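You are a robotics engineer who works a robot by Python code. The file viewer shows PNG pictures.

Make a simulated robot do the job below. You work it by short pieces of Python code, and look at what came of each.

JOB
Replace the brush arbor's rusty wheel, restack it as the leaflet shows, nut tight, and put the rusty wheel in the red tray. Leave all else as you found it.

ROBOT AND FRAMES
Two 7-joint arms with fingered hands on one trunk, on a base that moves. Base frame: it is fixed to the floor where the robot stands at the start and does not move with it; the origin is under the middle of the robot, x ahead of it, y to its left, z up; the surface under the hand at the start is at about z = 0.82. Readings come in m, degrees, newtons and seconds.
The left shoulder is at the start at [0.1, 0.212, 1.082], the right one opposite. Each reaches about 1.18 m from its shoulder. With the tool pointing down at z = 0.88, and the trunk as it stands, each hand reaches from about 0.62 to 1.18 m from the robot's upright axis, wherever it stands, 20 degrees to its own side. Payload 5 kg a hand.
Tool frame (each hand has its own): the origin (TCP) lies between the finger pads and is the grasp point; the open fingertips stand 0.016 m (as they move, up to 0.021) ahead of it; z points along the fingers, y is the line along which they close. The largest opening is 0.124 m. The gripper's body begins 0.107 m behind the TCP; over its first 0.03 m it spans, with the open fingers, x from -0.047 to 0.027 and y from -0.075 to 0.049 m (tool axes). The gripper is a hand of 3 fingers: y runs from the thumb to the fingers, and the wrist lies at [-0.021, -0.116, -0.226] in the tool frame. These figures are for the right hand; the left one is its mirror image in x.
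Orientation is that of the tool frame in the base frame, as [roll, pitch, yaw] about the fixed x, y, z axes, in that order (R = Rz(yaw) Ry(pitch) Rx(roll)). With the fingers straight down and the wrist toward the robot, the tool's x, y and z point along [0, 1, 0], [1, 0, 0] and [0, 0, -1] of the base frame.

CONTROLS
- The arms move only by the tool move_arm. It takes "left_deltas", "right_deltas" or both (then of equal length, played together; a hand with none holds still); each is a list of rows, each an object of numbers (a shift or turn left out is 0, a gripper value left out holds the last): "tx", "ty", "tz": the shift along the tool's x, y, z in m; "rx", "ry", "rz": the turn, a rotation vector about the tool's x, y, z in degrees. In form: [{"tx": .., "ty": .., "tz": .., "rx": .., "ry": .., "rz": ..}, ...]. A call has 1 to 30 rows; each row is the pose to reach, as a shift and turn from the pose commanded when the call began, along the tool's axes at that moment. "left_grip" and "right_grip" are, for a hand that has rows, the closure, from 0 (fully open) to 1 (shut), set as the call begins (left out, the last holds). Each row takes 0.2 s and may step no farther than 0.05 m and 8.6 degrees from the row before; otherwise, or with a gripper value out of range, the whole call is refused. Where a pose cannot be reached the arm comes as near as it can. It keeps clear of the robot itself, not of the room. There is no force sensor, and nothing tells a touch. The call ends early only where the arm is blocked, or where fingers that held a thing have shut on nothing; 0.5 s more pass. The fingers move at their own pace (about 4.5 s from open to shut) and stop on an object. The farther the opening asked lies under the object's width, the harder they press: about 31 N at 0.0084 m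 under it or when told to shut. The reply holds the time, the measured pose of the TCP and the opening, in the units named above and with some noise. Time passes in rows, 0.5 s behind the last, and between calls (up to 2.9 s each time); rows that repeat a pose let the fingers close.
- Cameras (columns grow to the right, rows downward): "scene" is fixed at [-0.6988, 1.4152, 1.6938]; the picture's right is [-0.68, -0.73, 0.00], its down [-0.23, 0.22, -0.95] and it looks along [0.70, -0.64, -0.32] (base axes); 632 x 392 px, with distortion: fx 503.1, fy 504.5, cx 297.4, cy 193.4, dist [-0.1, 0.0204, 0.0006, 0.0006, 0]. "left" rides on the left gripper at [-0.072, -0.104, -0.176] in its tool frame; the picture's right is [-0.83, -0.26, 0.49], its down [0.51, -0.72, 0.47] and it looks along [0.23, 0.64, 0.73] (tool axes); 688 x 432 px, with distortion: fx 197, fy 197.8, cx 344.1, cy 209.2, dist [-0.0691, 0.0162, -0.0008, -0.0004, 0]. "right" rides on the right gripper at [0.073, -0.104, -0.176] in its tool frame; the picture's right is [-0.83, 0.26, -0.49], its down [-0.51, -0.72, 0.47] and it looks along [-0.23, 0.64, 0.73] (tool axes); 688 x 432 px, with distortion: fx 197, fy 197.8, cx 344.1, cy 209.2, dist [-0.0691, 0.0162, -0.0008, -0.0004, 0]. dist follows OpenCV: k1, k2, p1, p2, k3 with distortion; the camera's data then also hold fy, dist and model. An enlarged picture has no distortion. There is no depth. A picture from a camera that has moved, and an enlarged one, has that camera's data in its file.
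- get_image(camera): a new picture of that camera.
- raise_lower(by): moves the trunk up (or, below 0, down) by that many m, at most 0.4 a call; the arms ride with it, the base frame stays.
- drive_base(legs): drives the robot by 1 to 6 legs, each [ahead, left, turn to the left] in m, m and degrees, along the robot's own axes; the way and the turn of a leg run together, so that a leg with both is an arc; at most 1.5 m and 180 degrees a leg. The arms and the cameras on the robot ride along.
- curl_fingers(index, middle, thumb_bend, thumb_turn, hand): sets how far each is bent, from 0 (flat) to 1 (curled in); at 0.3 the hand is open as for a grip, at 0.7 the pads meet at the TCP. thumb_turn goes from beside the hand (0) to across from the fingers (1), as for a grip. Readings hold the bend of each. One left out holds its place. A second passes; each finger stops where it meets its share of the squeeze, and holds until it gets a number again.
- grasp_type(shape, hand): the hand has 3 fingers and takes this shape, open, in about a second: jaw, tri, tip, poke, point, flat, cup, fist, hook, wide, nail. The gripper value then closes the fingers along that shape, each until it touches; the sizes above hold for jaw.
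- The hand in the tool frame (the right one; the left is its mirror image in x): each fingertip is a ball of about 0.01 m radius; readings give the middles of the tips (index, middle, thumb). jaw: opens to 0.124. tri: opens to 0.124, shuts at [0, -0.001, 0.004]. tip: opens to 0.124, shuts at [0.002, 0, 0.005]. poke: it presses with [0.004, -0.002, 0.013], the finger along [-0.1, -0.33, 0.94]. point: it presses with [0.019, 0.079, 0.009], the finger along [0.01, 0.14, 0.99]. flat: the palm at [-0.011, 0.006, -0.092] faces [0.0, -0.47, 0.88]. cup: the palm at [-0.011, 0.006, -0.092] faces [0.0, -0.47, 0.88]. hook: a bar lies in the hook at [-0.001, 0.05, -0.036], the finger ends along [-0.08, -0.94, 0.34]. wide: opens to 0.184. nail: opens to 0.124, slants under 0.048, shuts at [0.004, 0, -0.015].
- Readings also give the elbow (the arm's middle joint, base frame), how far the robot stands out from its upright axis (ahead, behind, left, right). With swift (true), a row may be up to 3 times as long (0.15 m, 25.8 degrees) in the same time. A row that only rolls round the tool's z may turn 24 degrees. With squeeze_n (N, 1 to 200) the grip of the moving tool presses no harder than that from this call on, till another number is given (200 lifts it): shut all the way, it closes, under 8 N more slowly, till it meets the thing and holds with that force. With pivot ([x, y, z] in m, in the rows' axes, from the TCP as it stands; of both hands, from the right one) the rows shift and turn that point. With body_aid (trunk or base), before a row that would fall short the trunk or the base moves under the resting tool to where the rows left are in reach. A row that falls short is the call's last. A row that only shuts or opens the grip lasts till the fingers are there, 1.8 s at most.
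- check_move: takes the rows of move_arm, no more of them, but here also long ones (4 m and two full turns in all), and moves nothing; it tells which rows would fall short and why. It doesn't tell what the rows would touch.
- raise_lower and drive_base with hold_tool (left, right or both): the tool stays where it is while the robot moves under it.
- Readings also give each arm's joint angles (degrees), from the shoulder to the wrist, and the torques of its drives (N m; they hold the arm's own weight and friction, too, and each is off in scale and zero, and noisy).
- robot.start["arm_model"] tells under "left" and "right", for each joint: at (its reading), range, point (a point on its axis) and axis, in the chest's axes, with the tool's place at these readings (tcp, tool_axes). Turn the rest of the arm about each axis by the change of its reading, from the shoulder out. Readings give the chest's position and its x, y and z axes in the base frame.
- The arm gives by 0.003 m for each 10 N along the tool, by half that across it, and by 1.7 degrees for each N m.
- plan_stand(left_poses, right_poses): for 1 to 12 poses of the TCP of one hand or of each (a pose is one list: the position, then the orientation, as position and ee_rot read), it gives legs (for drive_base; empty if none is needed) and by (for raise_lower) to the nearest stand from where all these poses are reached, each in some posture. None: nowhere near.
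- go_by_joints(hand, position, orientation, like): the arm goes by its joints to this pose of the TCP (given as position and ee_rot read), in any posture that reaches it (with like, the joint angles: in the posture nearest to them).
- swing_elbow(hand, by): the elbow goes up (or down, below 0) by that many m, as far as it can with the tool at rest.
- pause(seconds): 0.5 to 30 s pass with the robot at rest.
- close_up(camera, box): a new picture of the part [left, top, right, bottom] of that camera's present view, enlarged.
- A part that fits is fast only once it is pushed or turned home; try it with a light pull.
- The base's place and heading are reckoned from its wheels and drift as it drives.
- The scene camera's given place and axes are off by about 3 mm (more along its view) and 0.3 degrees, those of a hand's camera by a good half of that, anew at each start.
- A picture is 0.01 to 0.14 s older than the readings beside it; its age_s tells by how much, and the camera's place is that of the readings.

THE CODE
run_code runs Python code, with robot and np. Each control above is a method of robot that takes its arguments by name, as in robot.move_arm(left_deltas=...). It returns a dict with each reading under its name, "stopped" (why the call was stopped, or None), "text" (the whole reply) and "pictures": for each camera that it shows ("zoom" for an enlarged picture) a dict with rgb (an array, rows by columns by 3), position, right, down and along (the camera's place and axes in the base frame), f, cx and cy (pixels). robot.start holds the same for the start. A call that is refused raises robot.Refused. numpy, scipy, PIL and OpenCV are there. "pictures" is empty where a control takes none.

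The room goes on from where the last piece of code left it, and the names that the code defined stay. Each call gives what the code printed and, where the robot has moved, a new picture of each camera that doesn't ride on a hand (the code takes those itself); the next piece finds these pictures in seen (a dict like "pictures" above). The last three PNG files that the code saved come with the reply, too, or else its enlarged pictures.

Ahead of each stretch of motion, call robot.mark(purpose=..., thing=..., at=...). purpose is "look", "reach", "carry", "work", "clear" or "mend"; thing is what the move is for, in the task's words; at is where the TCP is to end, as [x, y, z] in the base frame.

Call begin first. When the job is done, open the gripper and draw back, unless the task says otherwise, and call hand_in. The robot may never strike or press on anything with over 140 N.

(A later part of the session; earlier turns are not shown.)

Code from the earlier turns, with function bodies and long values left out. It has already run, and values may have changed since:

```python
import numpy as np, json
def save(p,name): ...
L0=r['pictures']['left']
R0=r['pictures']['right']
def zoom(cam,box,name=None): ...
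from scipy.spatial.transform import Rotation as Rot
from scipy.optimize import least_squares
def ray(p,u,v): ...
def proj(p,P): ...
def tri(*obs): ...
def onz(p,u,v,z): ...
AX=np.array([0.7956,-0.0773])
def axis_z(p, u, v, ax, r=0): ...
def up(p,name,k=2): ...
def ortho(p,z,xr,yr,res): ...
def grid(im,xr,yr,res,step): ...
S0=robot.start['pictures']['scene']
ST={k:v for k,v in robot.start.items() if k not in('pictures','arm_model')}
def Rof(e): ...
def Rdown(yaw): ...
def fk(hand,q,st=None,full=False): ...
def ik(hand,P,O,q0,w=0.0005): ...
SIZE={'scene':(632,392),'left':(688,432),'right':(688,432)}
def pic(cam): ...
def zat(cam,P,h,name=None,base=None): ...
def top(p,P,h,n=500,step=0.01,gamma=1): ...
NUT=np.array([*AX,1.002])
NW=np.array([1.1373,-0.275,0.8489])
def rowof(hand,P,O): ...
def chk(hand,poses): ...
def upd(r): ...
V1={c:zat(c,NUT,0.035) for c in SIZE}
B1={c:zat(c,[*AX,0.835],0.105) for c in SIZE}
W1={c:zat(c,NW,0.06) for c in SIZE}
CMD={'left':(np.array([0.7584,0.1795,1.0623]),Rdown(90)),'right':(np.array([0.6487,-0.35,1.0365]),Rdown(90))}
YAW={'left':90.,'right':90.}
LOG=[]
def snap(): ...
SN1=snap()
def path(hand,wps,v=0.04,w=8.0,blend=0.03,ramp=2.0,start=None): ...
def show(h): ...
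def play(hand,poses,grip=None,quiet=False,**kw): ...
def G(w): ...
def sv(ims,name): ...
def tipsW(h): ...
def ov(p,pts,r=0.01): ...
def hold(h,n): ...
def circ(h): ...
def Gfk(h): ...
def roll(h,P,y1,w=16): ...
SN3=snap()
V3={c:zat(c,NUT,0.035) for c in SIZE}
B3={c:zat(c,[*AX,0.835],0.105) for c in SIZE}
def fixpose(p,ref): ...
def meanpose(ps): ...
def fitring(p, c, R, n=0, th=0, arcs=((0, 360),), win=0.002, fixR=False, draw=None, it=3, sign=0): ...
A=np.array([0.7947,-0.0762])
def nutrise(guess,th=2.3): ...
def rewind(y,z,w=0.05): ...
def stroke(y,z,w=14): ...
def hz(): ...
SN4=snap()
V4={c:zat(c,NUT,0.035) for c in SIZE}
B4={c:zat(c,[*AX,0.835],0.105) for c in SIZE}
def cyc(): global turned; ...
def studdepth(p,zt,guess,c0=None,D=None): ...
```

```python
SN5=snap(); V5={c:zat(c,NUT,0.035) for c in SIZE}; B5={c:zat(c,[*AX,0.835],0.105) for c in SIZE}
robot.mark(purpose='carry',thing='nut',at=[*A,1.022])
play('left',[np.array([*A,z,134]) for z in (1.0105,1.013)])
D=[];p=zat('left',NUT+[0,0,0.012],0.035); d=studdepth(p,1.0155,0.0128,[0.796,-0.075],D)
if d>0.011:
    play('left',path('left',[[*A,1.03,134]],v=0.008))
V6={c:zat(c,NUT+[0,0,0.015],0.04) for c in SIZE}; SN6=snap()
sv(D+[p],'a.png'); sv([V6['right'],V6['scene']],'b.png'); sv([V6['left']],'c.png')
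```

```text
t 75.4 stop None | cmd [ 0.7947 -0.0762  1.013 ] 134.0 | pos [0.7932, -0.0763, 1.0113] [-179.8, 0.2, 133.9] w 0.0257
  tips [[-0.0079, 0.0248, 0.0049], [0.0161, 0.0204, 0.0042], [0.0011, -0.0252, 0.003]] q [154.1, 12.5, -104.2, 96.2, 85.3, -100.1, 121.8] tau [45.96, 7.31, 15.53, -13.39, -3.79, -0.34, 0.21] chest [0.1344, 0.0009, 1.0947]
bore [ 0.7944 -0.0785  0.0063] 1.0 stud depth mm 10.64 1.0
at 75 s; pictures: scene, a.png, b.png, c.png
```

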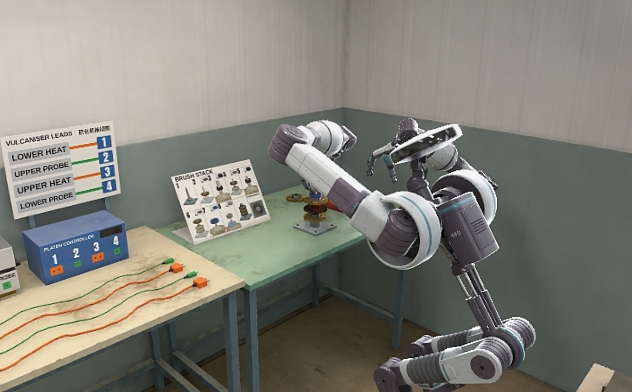

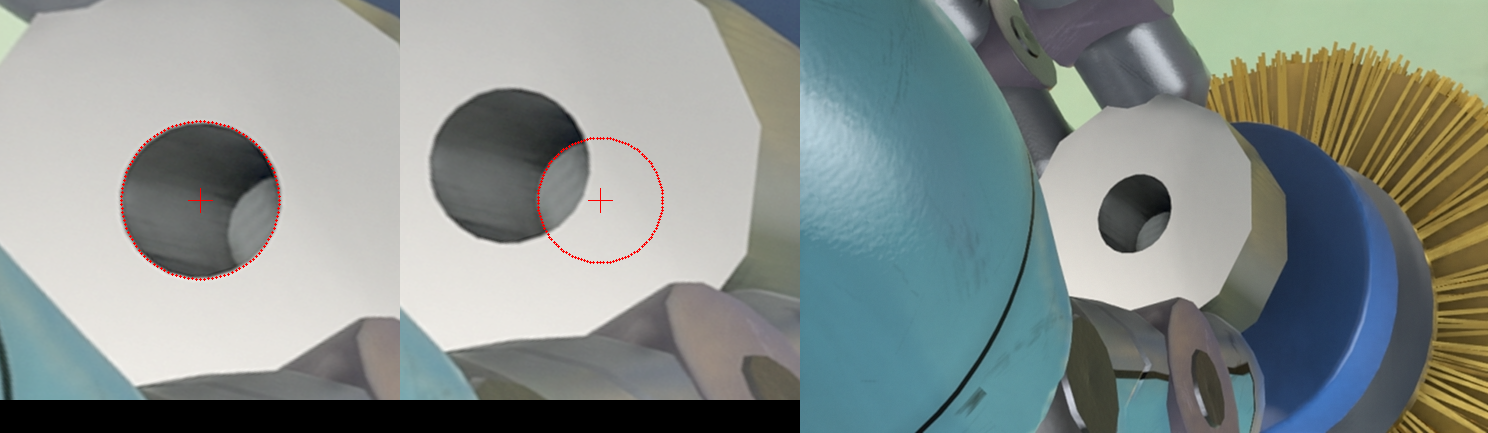

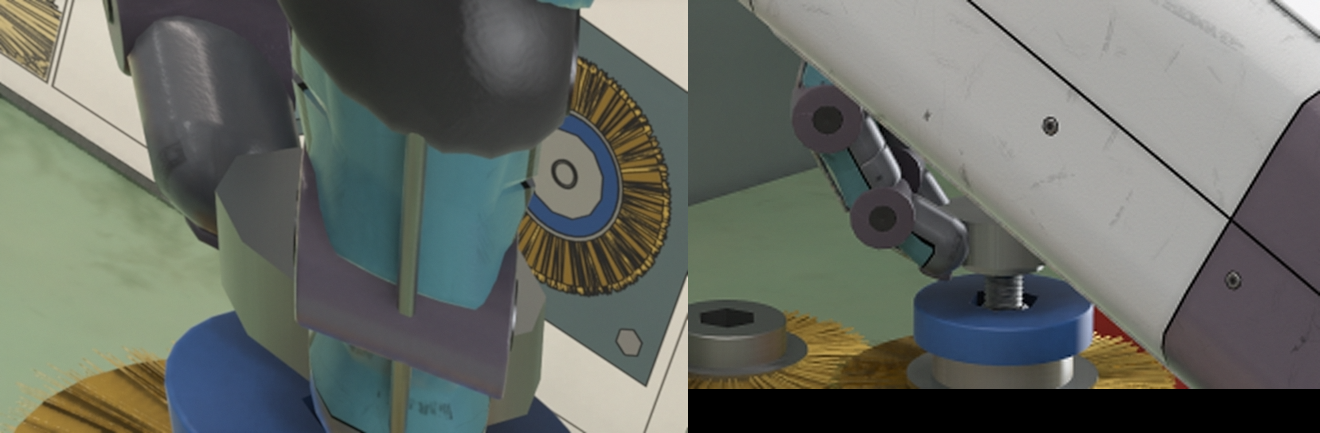

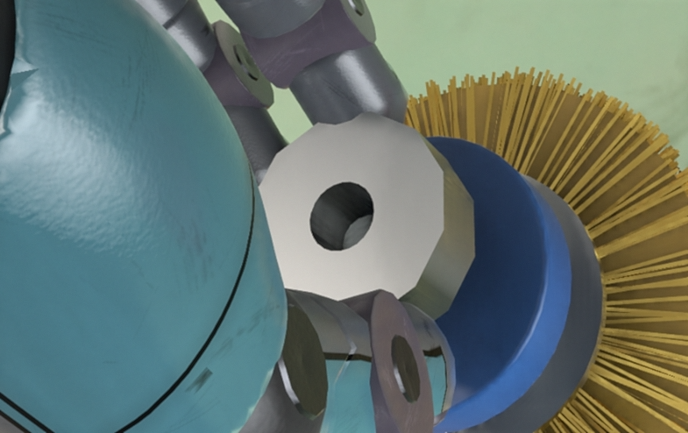

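```python
MOUNT={'left':(np.array([-0.072,-0.104,-0.176]),),'right':(np.array([0.073,-0.104,-0.176]),)}
def campose(h,P,yaw):
    ref=L0 if h=='left' else R0; O=Rdown(yaw); M=O@Rdown(90).T; q=dict(ref)
    q['position']=np.array(P)+O@MOUNT[h][0]
    for k in('right','down','along'): q[k]=M@ref[k]
    return q
def segd(a,b,c,d):
    s=np.linspace(0,1,200)[:,None]; P=a+(b-a)*s; Q=c+(d-c)*s
    return np.linalg.norm(P[:,None]-Q[None],axis=2).min()
def sim(h,ps):
    q=np.array(ST[h+'_joint angles'],float); em=0
    for p in ps: q,e=ik(h,p[:3],Rdown(p[3]),q); em=max(em,e)
    return q,em,fk(h,q,full=True)[2]
for tgt in ([0.78,0.2,1.0,85],[0.8,0.2,0.93,70],[0.85,0.19,0.93,50],[0.85,0.2,0.9,60],[0.8,0.2,1.05,85],[0.8,0.2,1.08,100]):
    ps=path('left',[[*A,1.05,134],[0.795,0.08,1.05,(134+tgt[3])/2],tgt])
    q,e,pts=sim('left',ps); c=campose('left',tgt[:3],tgt[3])
    print(tgt,q.round(0),round(e,3),'elbow',pts[3],'clear',[round(min(segd(pts[1],pts[3],S0['position'],np.array([*A,z])),segd(pts[3],pts[5],S0['position'],np.array([*A,z]))),3) for z in(0.92,1.0,1.04)],'px',proj(c,[[*A,1.04],[*A,0.9],NW]).round(0).tolist())
```

```text
[0.78, 0.2, 1.0, 85] [ 154.   57. -105.  118.   76.  -70.   60.] 0.0 elbow [0.4124 0.594  1.2096] clear [np.float64(0.024), np.float64(0.074), np.float64(0.099)] px [[597.0, 27.0], [544.0, 152.0], [476.0, 54.0]]
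[0.8, 0.2, 0.93, 70] [ 147.   58. -106.  115.   76.  -58.   43.] 0.0 elbow [0.4167 0.6012 1.1734] clear [np.float64(0.044), np.float64(0.095), np.float64(0.12)] px [[552.0, -98.0], [512.0, 97.0], [415.0, 47.0]]
[0.85, 0.19, 0.93, 50] [ 141.   54. -100.  102.   93.  -53.    9.] 0.0 elbow [0.4494 0.5813 1.1524] clear [np.float64(0.048), np.float64(0.1), np.float64(0.126)] px [[473.0, -49.0], [474.0, 96.0], [360.0, 80.0]]
[0.85, 0.2, 0.9, 60] [ 142.   55. -105.  105.   83.  -51.   25.] 0.0 elbow [0.444  0.5852 1.1543] clear [np.float64(0.049), np.float64(0.1), np.float64(0.126)] px [[625.0, -278.0], [519.0, 70.0], [390.0, 50.0]]
[0.8, 0.2, 1.05, 85] [ 156.   55. -102.  113.   80.  -72.   56.] 0.0 elbow [0.4203 0.5822 1.2266] clear [np.float64(0.013), np.float64(0.062), np.float64(0.087)] px [[594.0, 95.0], [548.0, 183.0], [482.0, 74.0]]
[0.8, 0.2, 1.08, 100] [ 159.   51. -103.  112.   79.  -82.   71.] 0.0 elbow [0.4305 0.562  1.2549] clear [np.float64(0.007), np.float64(0.042), np.float64(0.066)] px [[678.0, 162.0], [586.0, 232.0], [556.0, 80.0]]
at 75 s; pictures: none, as the robot has not moved
```

```python
LW=[0.8,0.24,0.99,60]
robot.mark(purpose='carry',thing='nut',at=LW[:3])
ps=[np.array([*A,z,134]) for z in (1.017,1.024,1.034)]
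ps+=path('left',[[*A,1.055,134],[0.797,0.07,1.055,104],LW],start=ps[-1],blend=0.04,v=0.035)
print(len(ps)); play('left',ps); print(ST['left_elbow'])
SN7=snap(); V7={c:zat(c,[*AX,0.985],0.04) for c in SIZE}; B7={c:zat(c,[*AX,0.835],0.105) for c in SIZE}
sv([pic('left'),zat('left',np.array(LW[:3]),0.035)],'a.png')
sv([V7['left'],V7['right']],'b.png')
sv([top(V7[c],[*A,0.982],0.035) for c in ('left','right','scene')],'c.png')
```

```text
15
t 78.9 stop None | cmd [0.8  0.24 0.99] 60.0 | pos [0.8014, 0.2401, 0.9911] [179.8, 0.1, 60.1] w 0.0274
  tips [[-0.0078, 0.0256, 0.0052], [0.0163, 0.0211, 0.0037], [0.0007, -0.0247, 0.0028]] q [141.8, 62.4, -92.2, 110.2, 88.6, -63.0, 20.5] tau [34.94, -5.47, 18.09, -3.73, -0.49, 1.29, 0.04] chest [0.1355, 0.0004, 1.0924]
[0.3957, 0.6184, 1.1456]
at 79 s; pictures: scene, a.png, b.png, c.png
```

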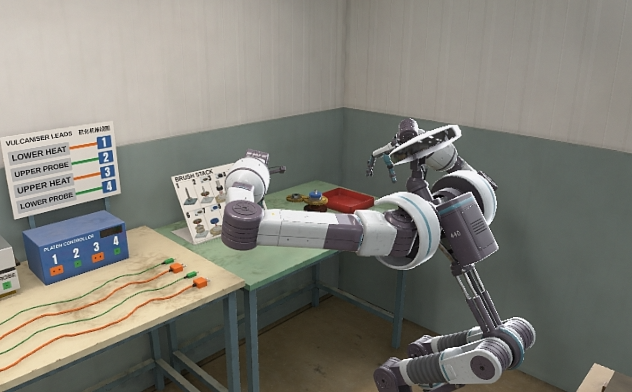

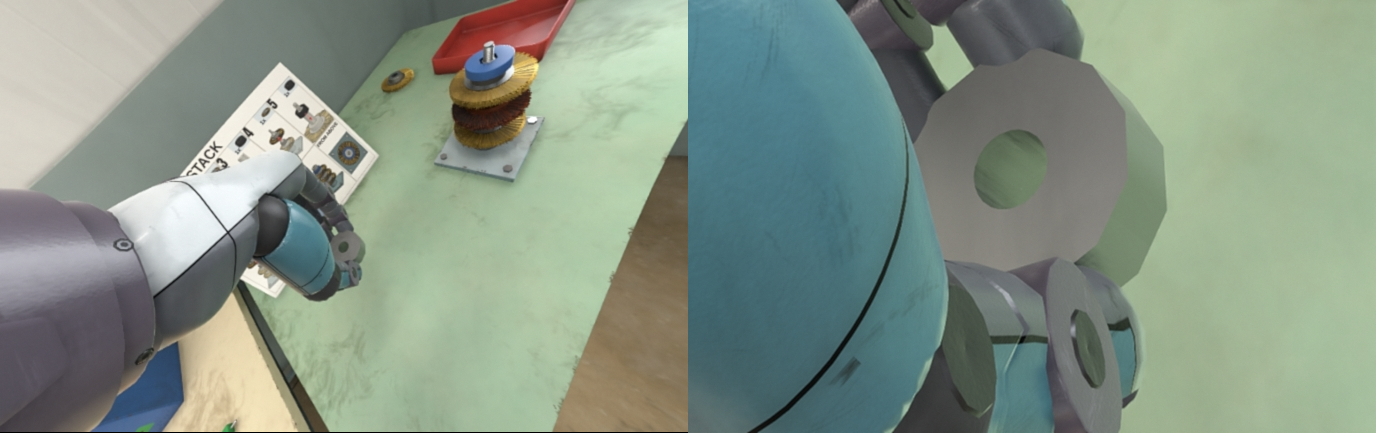

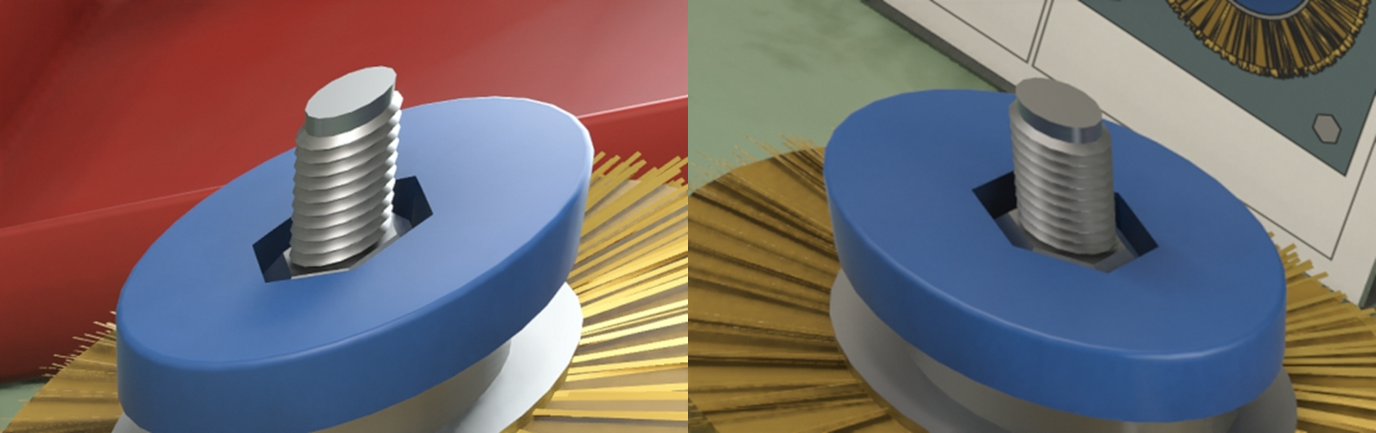

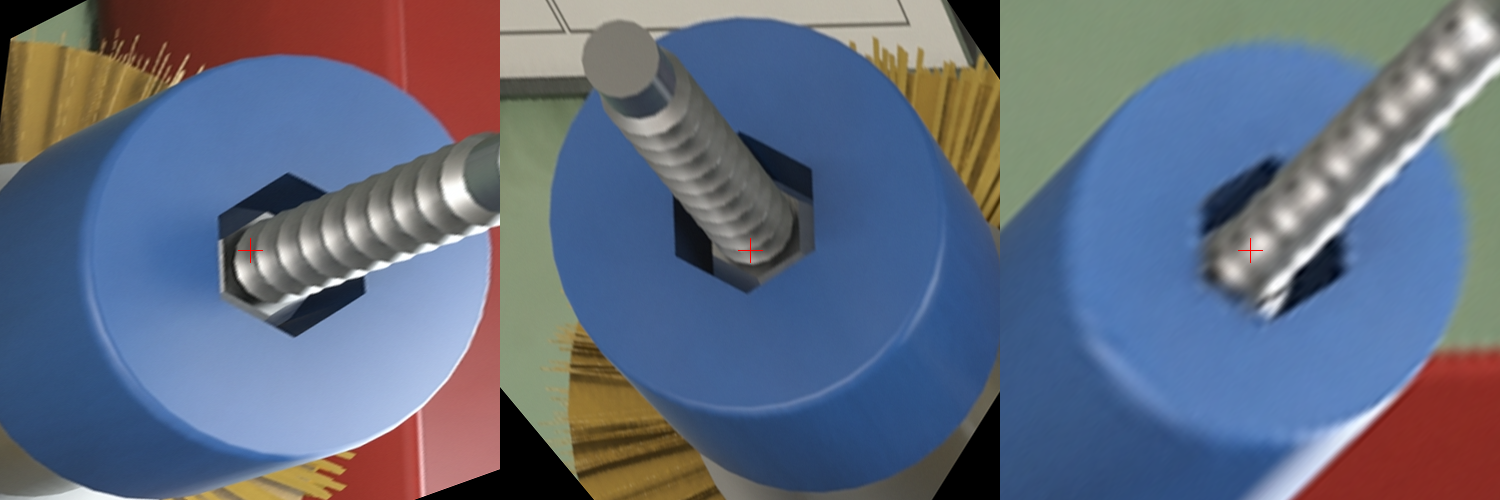

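```python
YR=107.
def tcp_for(c,yaw,off=(-0.002,0)): return np.array(c[:2])-(Rdown(yaw)@np.array([off[0],off[1],0]))[:2]
AR=tcp_for([0.7952,-0.0765],YR)
robot.mark(purpose='reach',thing='blue collar',at=[*AR,0.986])
ps=path('right',[[0.77,-0.12,1.045,104],[*AR,1.022,YR]],blend=0.04,v=0.035); print(len(ps))
play('right',ps,grip=G(0.078))
SN8=snap(); V8={c:zat(c,[*AX,0.985],0.04) for c in SIZE}; B8={c:zat(c,[*AX,0.835],0.105) for c in SIZE}; W8={c:zat(c,NW,0.06) for c in SIZE}
T=tipsW('right')
sv([ov(pic('right'),T),ov(zat('right',NUT,0.06),T)],'a.png')
sv([ov(zat('left',NUT,0.07),T),ov(zat('scene',NUT,0.06),T)],'b.png')
sv([top(V8[c],[*A,0.983],0.035) for c in ('left','right','scene')],'c.png')
```

```text
11
t 81.5 stop None | cmd [ 0.7946 -0.0746  1.022 ] 107.0 | pos [0.7954, -0.0742, 1.0216] [-180.0, 0.2, 106.8] w 0.079
  tips [[0.0083, 0.0496, 0.0051], [-0.015, 0.0482, 0.0042], [0.0002, -0.049, 0.0036]] q [113.0, 36.4, -51.0, 112.5, -118.8, 98.4, -135.3] tau [40.19, 0.87, 21.24, 1.18, -0.39, -1.25, 0.07] chest [0.1336, 0.0014, 1.0929]
at 81 s; pictures: scene, a.png, b.png, c.png
```

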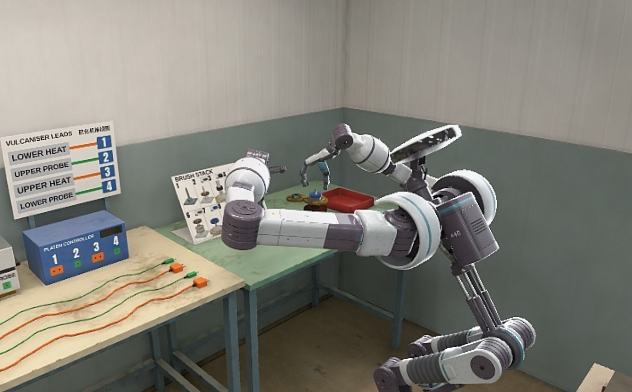

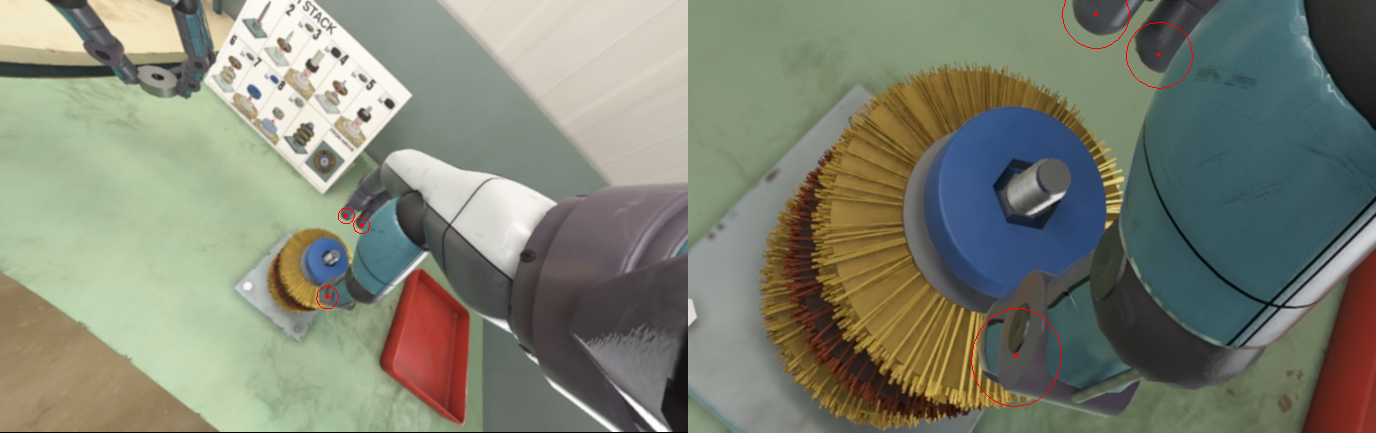

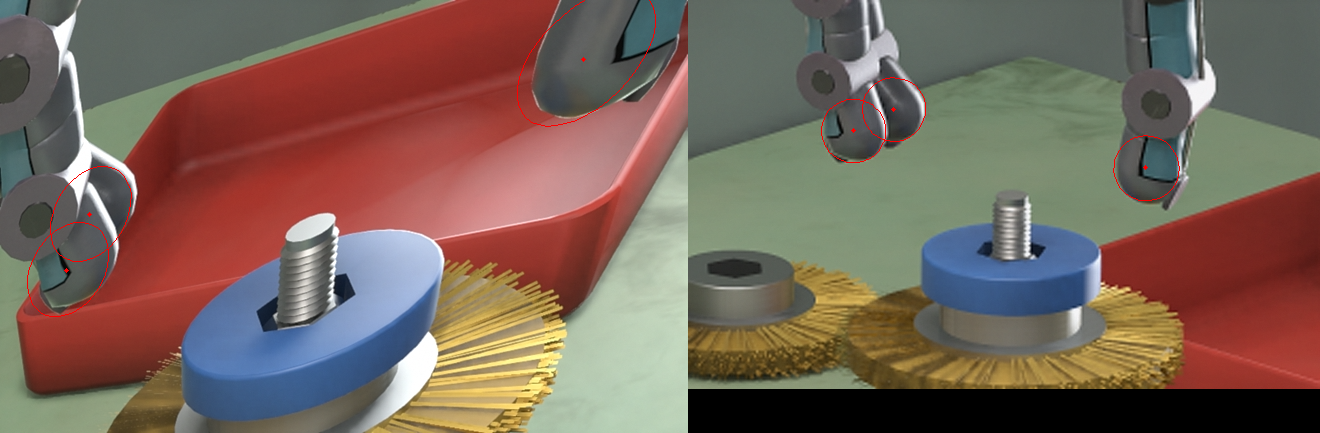

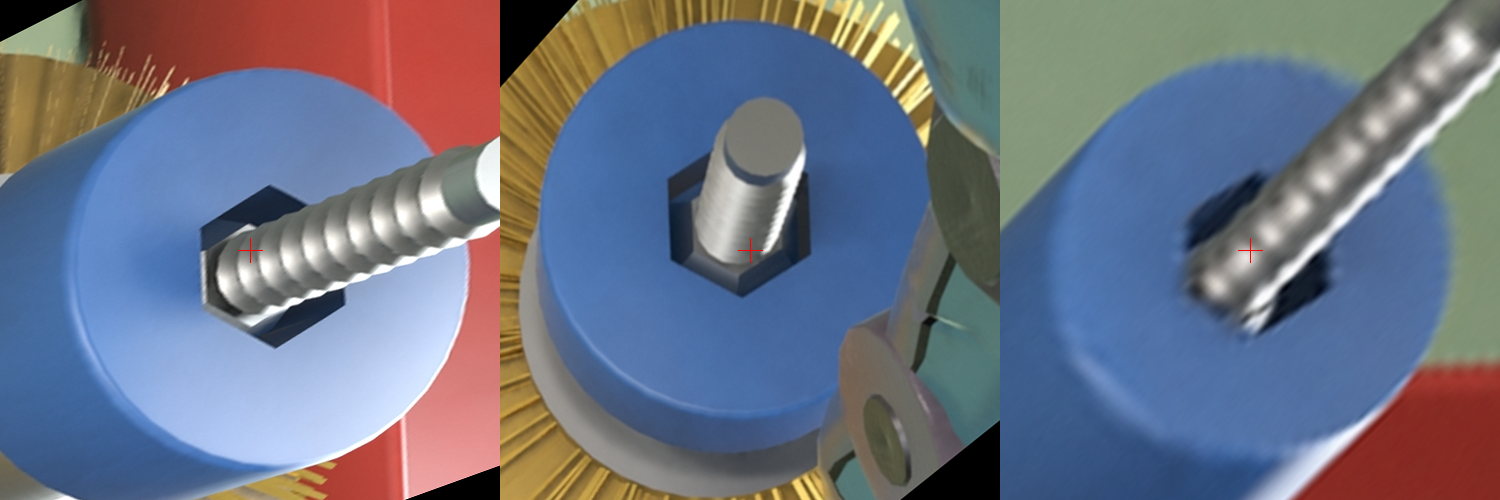

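```python
def msfit(p,c,R,n=0,th=0,span=0.004,k=3,**kw):
    best=None; D=kw.pop('draw',None)
    for dx in np.linspace(-span,span,k):
        for dy in np.linspace(-span,span,k):
            x,i=fitring(p,[c[0]+dx,c[1]+dy,c[2]],R,n,th,fixR=True,**kw)
            if best is None or i>best[1]: best=(x,i)
    kw['win']=0.0006
    return fitring(p,[*best[0][:2],c[2]],R,n,best[0][3],draw=D,**kw)
def Rp(p): return np.array([p['right'],p['down'],p['along']]).T
Rz2=Rof([0,0,2.0])
BOLT=[np.array([0.795,-0.0765,0.836])+Rz2@np.array([a,b,0])*0.055 for a,b in((-1,1),(-1,-1),(1,1),(1,-1))]
OBS=[]
def addobs(sn,cam,p,name,c,R,n=0,th=0,thr=0.75,**kw):
    x,i=msfit(p,c,R,n,th,**kw); ok=i>=thr and abs(x[2]/R-1)<0.06
    print(sn,cam,name,x,i,'OK' if ok else '--')
    if ok:
        d=Rp(p).T@(np.array([x[0],x[1],c[2]])-p['position']); OBS.append((sn,cam,name,d/np.linalg.norm(d)))
SNS={1:(SN1,V1,B1),3:(SN3,V3,B3),4:(SN4,V4,B4),5:(SN5,V5,B5),7:(SN7,V7,B7),8:(SN8,V8,B8)}
for sn,cam in ((1,'left'),(1,'right'),(1,'scene'),(3,'left'),(4,'left'),(5,'left'),(7,'left'),(7,'right'),(8,'left'),(8,'right')):
    for j,b in enumerate(BOLT): addobs(sn,cam,SNS[sn][2][cam],'b%d'%j,b,0.007,6,2,thr=0.6,win=0.0025)
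for cam in SIZE:
    addobs(1,cam,V1[cam],'nut',NUT,0.02,12,2,win=0.003,thr=0.45)
    addobs(1,cam,W1[cam],'nw',NW,0.0112,6,20,win=0.003,sign=1,thr=0.4)
    for sn in (7,8):
        addobs(sn,cam,SNS[sn][1][cam],'col',[*A,0.983],0.0113,6,2,win=0.003,sign=1,thr=0.35)
addobs(8,'left',W8['left'],'nw',NW,0.0112,6,20,win=0.003,sign=1,thr=0.4)
```

```text
1 left b0 [ 0.735  -0.0242  0.0071  1.8108] 0.97 OK
1 left b1 [ 0.7388 -0.1351  0.0072  1.5637] 0.91 OK
1 left b2 [ 0.8458 -0.0205  0.0071  2.1101] 0.94 OK
1 left b3 [ 0.8522 -0.1248  0.0066 15.911 ] 0.66 OK
1 right b0 [ 0.7421 -0.0227  0.007   2.663 ] 0.91 OK
1 right b1 [ 0.7466 -0.1324  0.0071  1.733 ] 0.94 OK
1 right b2 [ 0.844  -0.0157  0.0072 11.3428] 0.63 OK
1 right b3 [ 0.8567 -0.1279  0.0071  2.7466] 0.81 OK
1 scene b0 [ 0.7399 -0.0277  0.0071 11.9539] 0.64 OK
1 scene b1 [ 0.7404 -0.1329  0.0071  2.264 ] 0.68 OK
1 scene b2 [ 0.8472 -0.0192  0.0071  2.4671] 0.84 OK
1 scene b3 [ 0.8549 -0.1222  0.007  76.6739] 0.69 OK
3 left b0 [  0.7378  -0.0212   0.0072 -57.8697] 0.98 OK
3 left b1 [ 0.7417 -0.1324  0.0072  2.1781] 0.99 OK
3 left b2 [ 0.8471 -0.0227  0.0071 16.4011] 0.69 OK
3 left b3 [ 0.8528 -0.1283  0.0071  2.249 ] 0.98 OK
4 left b0 [ 0.735  -0.02    0.0073 12.8088] 0.69 OK
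4 left b1 [ 0.743  -0.1334  0.0071  2.6479] 0.91 OK
4 left b2 [ 0.8452 -0.0196  0.0072 -3.1123] 0.65 OK
4 left b3 [ 0.8539 -0.1295  0.0071  1.7503] 0.99 OK
5 left b0 [  0.744   -0.0179   0.0073 -50.6044] 0.65 OK
5 left b1 [ 0.7422 -0.1318  0.0071  1.6487] 0.98 OK
5 left b2 [ 0.8463 -0.0282  0.007   3.9213] 0.67 OK
5 left b3 [ 0.8535 -0.1282  0.0072  1.712 ] 0.99 OK
7 left b0 [ 0.7351 -0.0248  0.0071  2.1677] 0.96 OK
7 left b1 [ 0.7379 -0.1305  0.0071  1.5834] 0.89 OK
7 left b2 [ 0.846  -0.0209  0.0072  2.3147] 0.97 OK
7 left b3 [ 0.8452 -0.1349  0.007  31.7291] 0.67 OK
7 right b0 [ 0.7432 -0.0233  0.007   2.3061] 0.93 OK
7 right b1 [ 0.7475 -0.1326  0.007   2.3185] 0.93 OK
7 right b2 [ 0.8525 -0.0212  0.0071 31.2351] 0.68 OK
7 right b3 [ 0.8573 -0.1281  0.0071  2.6159] 0.86 OK
8 left b0 [ 0.7347 -0.0242  0.0071  1.8355] 0.95 OK
8 left b1 [ 0.7384 -0.1348  0.0072  1.5623] 0.99 OK
8 left b2 [ 0.8454 -0.0205  0.0071  1.846 ] 0.92 OK
8 left b3 [ 0.8555 -0.1327  0.0071  3.901 ] 0.73 OK
8 right b0 [ 0.7428 -0.0217  0.0071  2.182 ] 0.99 OK
8 right b1 [ 0.7468 -0.1319  0.0073 -1.3686] 0.79 OK
8 right b2 [  0.8484  -0.0204   0.0073 -20.5583] 0.66 OK
8 right b3 [  0.8508  -0.1293   0.0065 -12.3376] 0.63 --
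1 scene nut [ 0.7941 -0.077   0.0201 33.3299] 0.74 OK
1 scene nw [ 1.1305 -0.2693  0.0113 18.2524] 0.86 OK
7 scene col [ 0.7945 -0.0773  0.0114  2.1385] 0.68 OK
8 scene col [ 0.797  -0.072   0.0114 13.9703] 0.72 OK
1 left nut [ 0.7928 -0.0783  0.0203  1.887 ] 0.97 OK
1 left nw [ 1.133  -0.2772  0.0114 18.8482] 1.0 OK
7 left col [  0.7934  -0.0803   0.0116 -57.4487] 0.92 OK
8 left col [ 0.7925 -0.0794  0.0115  2.2769] 0.94 OK
1 right nut [ 0.7986 -0.0753  0.02    2.3742] 0.99 OK
1 right nw [ 1.1385 -0.2747  0.0112 19.0162] 0.98 OK
7 right col [ 0.7989 -0.0761  0.0113  2.4997] 0.94 OK
8 right col [ 0.7994 -0.0746  0.0114  2.3135] 0.83 OK
8 left nw [ 1.1307 -0.2738  0.0113 18.5458] 0.9 OK
at 81 s; pictures: none, as the robot has not moved
```

```python
keep={(1,'left'):'b0 b1 b2 nut nw',(1,'right'):'b0 b1 b3 nut nw',(1,'scene'):'b2 nut nw',(7,'scene'):'col',(3,'left'):'b0 b1 b3',(4,'left'):'b1 b3',(5,'left'):'b1 b3',(7,'left'):'b0 b2 col',(7,'right'):'b0 b1 b3 col',(8,'left'):'b0 b1 b2 col nw',(8,'right'):'b0 col'}
OBS=[o for o in OBS if o[2] in keep.get((o[0],o[1]),'').split()]
MR={}
for h in('left','right'):
    MR[h]=Rot.from_matrix([Rof(s[0]['st'][h+'_ee_rot']).T@Rp(s[1][h]) for s in SNS.values()]).mean().as_matrix()
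    print(h,np.array([Rof(s[0]['st'][h+'_ee_rot']).T@(s[1][h]['position']-s[0]['st'][h+'_position']) for s in SNS.values()]).mean(0))
    dd=np.array([np.array(s['st'][h+'_position'])-s['cmd'][h][0] for _,s in LOG]); print('read-cmd',dd.mean(0),dd.std(0))
def tcpest(sn,h,p):
    O=Rot.from_matrix([Rof(sn['st'][h+'_ee_rot']),Rp(p)@MR[h].T]).mean().as_matrix()
    P=(np.array(sn['st'][h+'_position'])+(p['position']-O@MOUNT[h][0])*0.8+sn['cmd'][h][0]*1.2)/3
    return P,O
keys=sorted({(o[0],o[1]) for o in OBS if o[1]!='scene'})
def unpack(v):
    cal={c:v[6*i:6*i+6] for i,c in enumerate(('left','right','scene'))}
    ax=v[18:20]; th,zb,zn,zc=v[20:24]; F={'nut':np.r_[ax,zn],'col':np.r_[ax,zc],'nw':v[24:27]}
    for j,(a,b) in enumerate(((-1,1),(-1,-1),(1,1),(1,-1))): F['b%d'%j]=np.r_[ax,zb]+Rof([0,0,th*100])@np.array([a,b,0])*0.055
    return cal,F,{k:v[27+6*i:33+6*i] for i,k in enumerate(keys)}
def camof(cam,P,O,cal):
    c=cal[cam]
    if cam=='scene': return S0['position']+c[:3],Rp(S0)@Rot.from_rotvec(c[3:]).as_matrix()
    return P+O@(MOUNT[cam][0]+c[:3]),O@MR[cam]@Rot.from_rotvec(c[3:]).as_matrix()
def resid(v,pr=False):
    cal,F,E=unpack(v); r=[]
    for sn,cam,n,d in OBS:
        P=O=None
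        if cam!='scene':
            P,O=tcpest(SNS[sn][0],cam,SNS[sn][1][cam]); e=E[(sn,cam)]; P=P+e[:3]; O=Rot.from_rotvec(e[3:]).as_matrix()@O
        c,Rc=camof(cam,P,O,cal); w=Rc@d; x=F[n]-c; rr=x-w*(w@x); r+=list(rr/0.0003)
        if pr: print(sn,cam,n,round(np.linalg.norm(rr)*1000,2),end=' | ')
    for c in cal: r+=list(cal[c][:3]/(0.004 if c=='scene' else 0.002))+list(cal[c][3:]/np.radians(0.3 if c=='scene' else 0.2))
    for e in E.values(): r+=list(e[:3]/0.0006)+list(e[3:]/np.radians(0.07))
    r+=list((v[18:20]-[0.7947,-0.0760])/0.0008)
    return np.array(r)
v0=np.r_[np.zeros(18),A,0.02,0.836,1.002,0.983,NW,np.zeros(6*len(keys))]
s=least_squares(resid,v0,x_scale=1e-3); resid(s.x,True); CAL,F,E=unpack(s.x)
print();print(s.cost,{c:(CAL[c][:3]*1000,np.degrees(CAL[c][3:])) for c in CAL}); print(F,s.x[20]*100)
print(np.sqrt(np.diag(np.linalg.inv(s.jac.T@s.jac)))[:27]*1000)
```

```text
left [-0.0721 -0.1038 -0.1763]
read-cmd [-0.      0.0005  0.0005] [0.0011 0.0009 0.001 ]
right [ 0.0722 -0.1033 -0.1763]
read-cmd [ 0.0002 -0.0006  0.0004] [0.0008 0.0006 0.0004]
1 left b0 0.04 | 1 left b1 0.12 | 1 left b2 0.05 | 1 right b0 0.09 | 1 right b1 0.05 | 1 right b3 0.06 | 1 scene b2 0.28 | 3 left b0 0.16 | 3 left b1 0.15 | 3 left b3 0.22 | 4 left b1 0.05 | 4 left b3 0.14 | 5 left b1 0.17 | 5 left b3 0.11 | 7 left b0 0.04 | 7 left b2 0.04 | 7 right b0 0.1 | 7 right b1 0.05 | 7 right b3 0.05 | 8 left b0 0.11 | 8 left b1 0.09 | 8 left b2 0.12 | 8 right b0 0.12 | 1 scene nut 0.21 | 1 scene nw 0.2 | 7 scene col 0.2 | 1 left nut 0.18 | 1 left nw 0.04 | 7 left col 0.05 | 8 left col 0.09 | 1 right nut 0.06 | 1 right nw 0.02 | 7 right col 0.01 | 8 right col 0.08 | 8 left nw 0.01 | 
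10.33010544696791 {'left': (array([0.5073, 1.6053, 1.8008]), array([-0.1632, -0.1476, -0.2299])), 'right': (array([-1.1089, -2.8731, -2.1638]), array([-0.133 , -0.1263, -0.0501])), 'scene': (array([ 3.2625, -0.5885, -1.5947]), array([ 0.0146,  0.0083, -0.1287]))}
{'nut': array([ 0.795 , -0.0754,  1.0023]), 'col': array([ 0.795 , -0.0754,  0.9835]), 'nw': array([ 1.1381, -0.2744,  0.846 ]), 'b0': array([ 0.7378, -0.0227,  0.8366]), 'b1': array([ 0.7422, -0.1326,  0.8366]), 'b2': array([ 0.8478, -0.0183,  0.8366]), 'b3': array([ 0.8522, -0.1282,  0.8366])} 2.2953127623353136
[0.696  0.6132 1.4288 1.3224 1.3247 1.4243 0.8945 0.7615 1.4288 1.7238 1.6231 1.5856 2.8514 3.2404 2.9332 1.2922 1.2707 2.104  0.4689 0.4743 0.9142
 1.4985 1.4515 1.4522 1.142  0.8952 1.7796]
at 81 s; pictures: none, as the robot has not moved
```

```python
AXC=np.array([0.795,-0.0754]); TH=2.2
def cz(cam,P,h):
    p=zat(cam,P,h); q=dict(p)
    P_,O_=(None,None) if cam=='scene' else tcpest(snap(),cam,p)
    c,Rc=camof(cam,P_,O_,CAL); q.update(position=c,right=Rc[:,0],down=Rc[:,1],along=Rc[:,2],tcp=P_,O=O_); return q
AR=tcp_for(AXC,YR)
robot.mark(purpose='reach',thing='blue collar',at=[*AR,0.9858])
play('right',path('right',[[*AR,0.9858,YR]],v=0.014))
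play('right',hold('right',1),grip=1.0,squeeze_n=16); print(circ('right'))
T=tipsW('right'); C=[*AXC,0.9835]
P={c:cz(c,C,0.05) for c in SIZE}
sv([ov(P['left'],T),ov(P['scene'],T)],'a.png'); sv([P['right'],top(P['right'],C,0.035,433)],'b.png')
```

```text
t 82.7 stop None | cmd [ 0.7944 -0.0735  0.9858] 107.0 | pos [0.7941, -0.0748, 0.9851] [179.9, 0.2, 106.8] w 0.079
  tips [[0.0083, 0.0496, 0.0051], [-0.015, 0.0482, 0.0042], [0.0002, -0.049, 0.0036]] q [110.0, 37.6, -52.3, 114.3, -121.1, 96.0, -134.5] tau [40.16, 1.14, 21.16, 0.75, -0.18, -1.16, 0.14] chest [0.1336, 0.0015, 1.0929]
t 84.7 stop None | cmd [ 0.7944 -0.0735  0.9858] 107.0 | pos [0.7946, -0.0745, 0.9849] [179.9, 0.1, 106.8] w 0.0462
  tips [[0.0078, 0.0316, 0.0048], [-0.0159, 0.0303, 0.0052], [0.0002, -0.0358, 0.0035]] q [110.0, 37.6, -52.3, 114.3, -121.1, 95.9, -134.5] tau [40.22, 1.55, 21.18, 1.38, -0.35, -1.16, 0.17] chest [0.1337, 0.0016, 1.0929]
(array([-0.0023, -0.0014]), np.float64(0.03449664229623194))
at 85 s; pictures: scene, a.png, b.png
```

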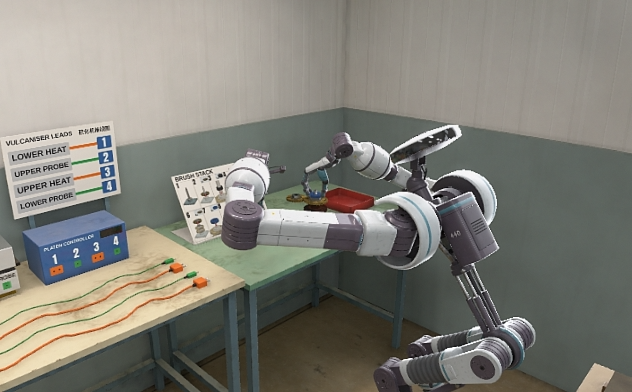

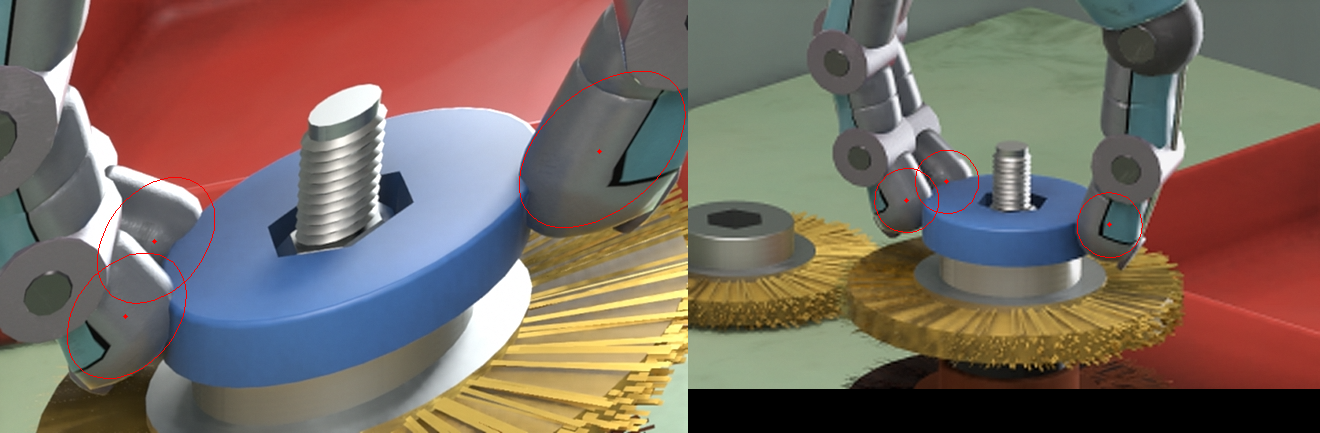

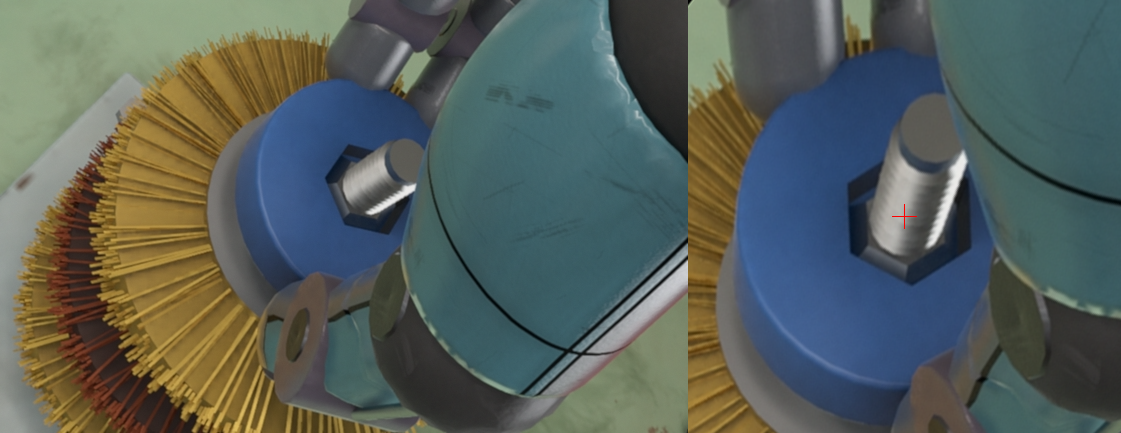

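```python
def inhand(zt,D=None,h='right',off=(-0.002,-0.001),arcs=((0,360),),sign=1,th=None,R=0.0113,gam=1):
    P0,O0=CMD[h]; c=P0+O0@np.array([*off,zt]); p=cz(h,c,0.03); c=p['tcp']+p['O']@np.array([*off,zt])
    if gam!=1: p['rgb']=(255*(p['rgb']/255.)**gam).astype(np.uint8)
    x,i=msfit(p,c,R,6,(TH+YAW[h]-YR) if th is None else th,span=0.002,win=0.002,sign=sign,draw=D,arcs=arcs)
    t=p['O'].T@(np.array([x[0],x[1],c[2]])-p['tcp']); print('hole in tool mm',t*1000,'R',round(x[2]*1000,2),'hex yaw',round(x[3],1),'world',x[:2],'inl',i); return t,x
D=[]; ref_col=inhand(0.002,D,arcs=((-10,260),))
PB=np.array([0.71,-0.225]); ZT=0.821
robot.mark(purpose='carry',thing='blue collar',at=[*PB,ZT+0.0165])
ps=[np.array([*AR,z,YR]) for z in (0.989,0.995,1.004,1.016)]
ps+=path('right',[[*AR,1.05,YR],[0.725,-0.205,1.03,YR],[*PB,0.92,YR],[*PB,ZT+0.026,YR]],start=ps[-1],blend=0.05,v=0.035,ramp=2.5)
print(len(ps)); play('right',ps)
inhand(0.002,D,arcs=((-10,260),))
T=tipsW('right'); C=[*PB,ZT+0.015]
P={c:cz(c,C,0.06) for c in SIZE}
sv([ov(P['left'],T),P['right']],'a.png'); sv(D,'b.png')
```

```text
hole in tool mm [-1.8878  0.2019  2.0017] R 11.34 hex yaw 2.4 world [ 0.7951 -0.0761] inl 0.92
16
t 88.4 stop None | cmd [ 0.71  -0.225  0.847] 107.0 | pos [0.7113, -0.2286, 0.8482] [179.9, 0.2, 106.8] w 0.0462
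  tips [[0.0078, 0.0316, 0.0048], [-0.0159, 0.0303, 0.0052], [0.0004, -0.0361, 0.0028]] q [87.2, 62.5, -45.3, 129.0, -122.2, 78.9, -139.8] tau [30.62, 11.43, 21.84, 1.74, -0.22, -1.34, 0.08] chest [0.1338, 0.0015, 1.093]
hole in tool mm [-1.9443  0.1514  2.0013] R 11.28 hex yaw 2.3 world [ 0.712  -0.2291] inl 1.0
at 88 s; pictures: scene, a.png, b.png
```

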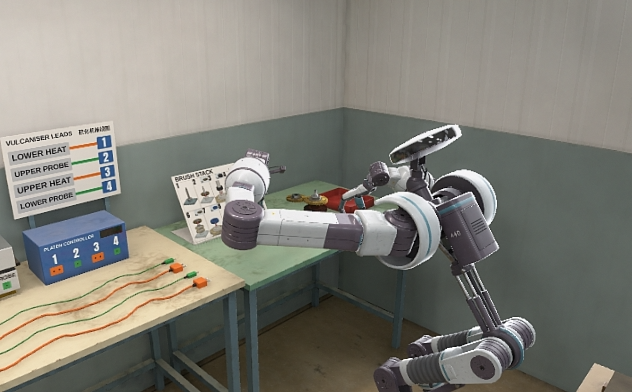

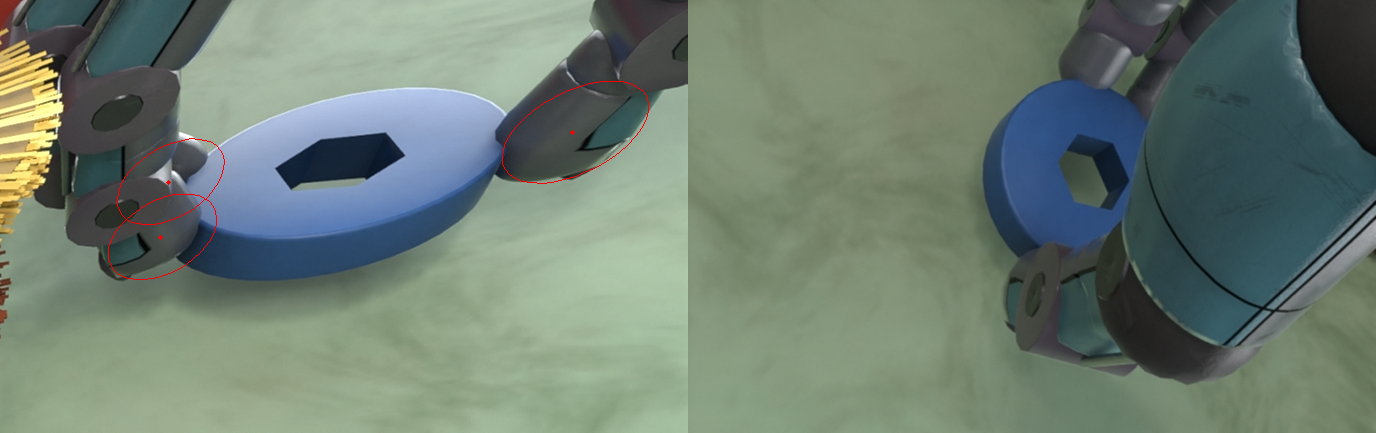

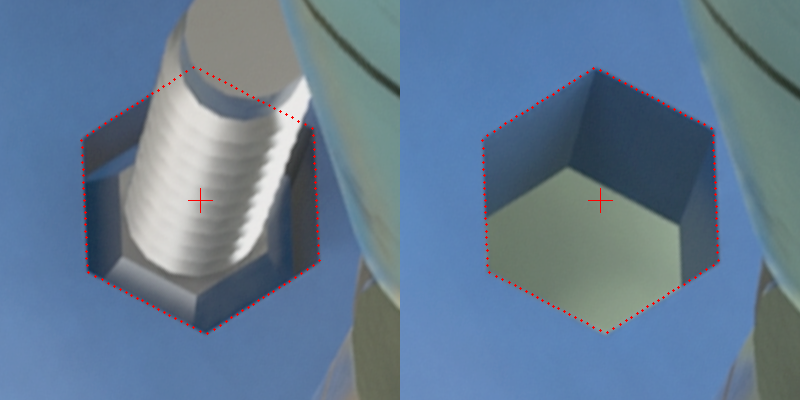

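```python
play('right',[np.array([*PB,z,YR]) for z in (0.842,0.838,0.8362)]); print('fk',Gfk('right'))
Pa=cz('left',[*PB,ZT+0.01],0.06)
robot.mark(purpose='clear',thing='blue collar',at=[*PB,0.9])
play('right',hold('right',1),grip=G(0.072))
D=[]; col_park=inhand(0.003,D); Pb=cz('left',[*PB,ZT+0.01],0.06)
robot.mark(purpose='reach',thing='top wheel',at=[*AR,0.9745])
ps=path('right',[[*PB,0.93,YR],[0.725,-0.2,1.03,YR],[*AR,1.05,YR],[*AR,0.995,YR]],blend=0.05,v=0.04,ramp=2.5)
print(len(ps)); play('right',ps); print('fk',Gfk('right'))
T=tipsW('right'); C=[*AXC,0.9715]
P={c:cz(c,C,0.05) for c in SIZE}
print(msfit(P['right'],C,0.0113,6,TH,span=0.002,sign=1,arcs=((40,280),),draw=D))
sv([ov(P['left'],T),ov(P['scene'],T)],'a.png'); sv([P['right']]+D,'b.png'); sv([Pa,Pb],'c.png')
```

```text
t 89.2 stop None | cmd [ 0.71   -0.225   0.8362] 107.0 | pos [0.7106, -0.2255, 0.8381] [179.9, 0.2, 106.8] w 0.045
  tips [[0.0084, 0.0303, 0.005], [-0.015, 0.0318, 0.0042], [-0.0011, -0.037, 0.0046]] q [86.2, 62.5, -45.8, 129.2, -123.3, 78.1, -139.5] tau [29.42, 11.02, 22.67, 2.84, -0.32, -1.42, 0.16] chest [0.1338, 0.0015, 1.0929]
fk [ 0.7097 -0.2245  0.8365]
t 90.7 stop None | cmd [ 0.71   -0.225   0.8362] 107.0 | pos [0.7107, -0.2255, 0.8382] [179.9, 0.2, 106.8] w 0.0711
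  tips [[0.0081, 0.0445, 0.0051], [-0.0159, 0.0464, 0.0048], [-0.0002, -0.0476, 0.0038]] q [86.2, 62.5, -45.8, 129.2, -123.4, 78.1, -139.5] tau [27.89, 10.75, 20.87, 2.88, -0.18, -1.15, 0.14] chest [0.1336, 0.0016, 1.093]
hole in tool mm [-1.5232 -1.8378  2.9972] R 11.22 hex yaw 2.8 world [ 0.7095 -0.2275] inl 0.99
11
t 93.4 stop None | cmd [ 0.7944 -0.0735  0.995 ] 107.0 | pos [0.7979, -0.0742, 0.9951] [179.9, 0.2, 106.8] w 0.0729
  tips [[0.0081, 0.0445, 0.0051], [-0.0159, 0.0464, 0.0048], [0.0, -0.0475, 0.0037]] q [110.5, 37.0, -51.7, 113.3, -120.8, 96.7, -135.2] tau [39.99, 1.58, 21.33, 1.35, -0.28, -1.22, 0.09] chest [0.1337, 0.0018, 1.093]
fk [ 0.7972 -0.073   0.9942]
(array([ 0.7944, -0.0757,  0.0115,  2.2114]), np.float64(0.82))
at 93 s; pictures: scene, a.png, b.png, c.png
```

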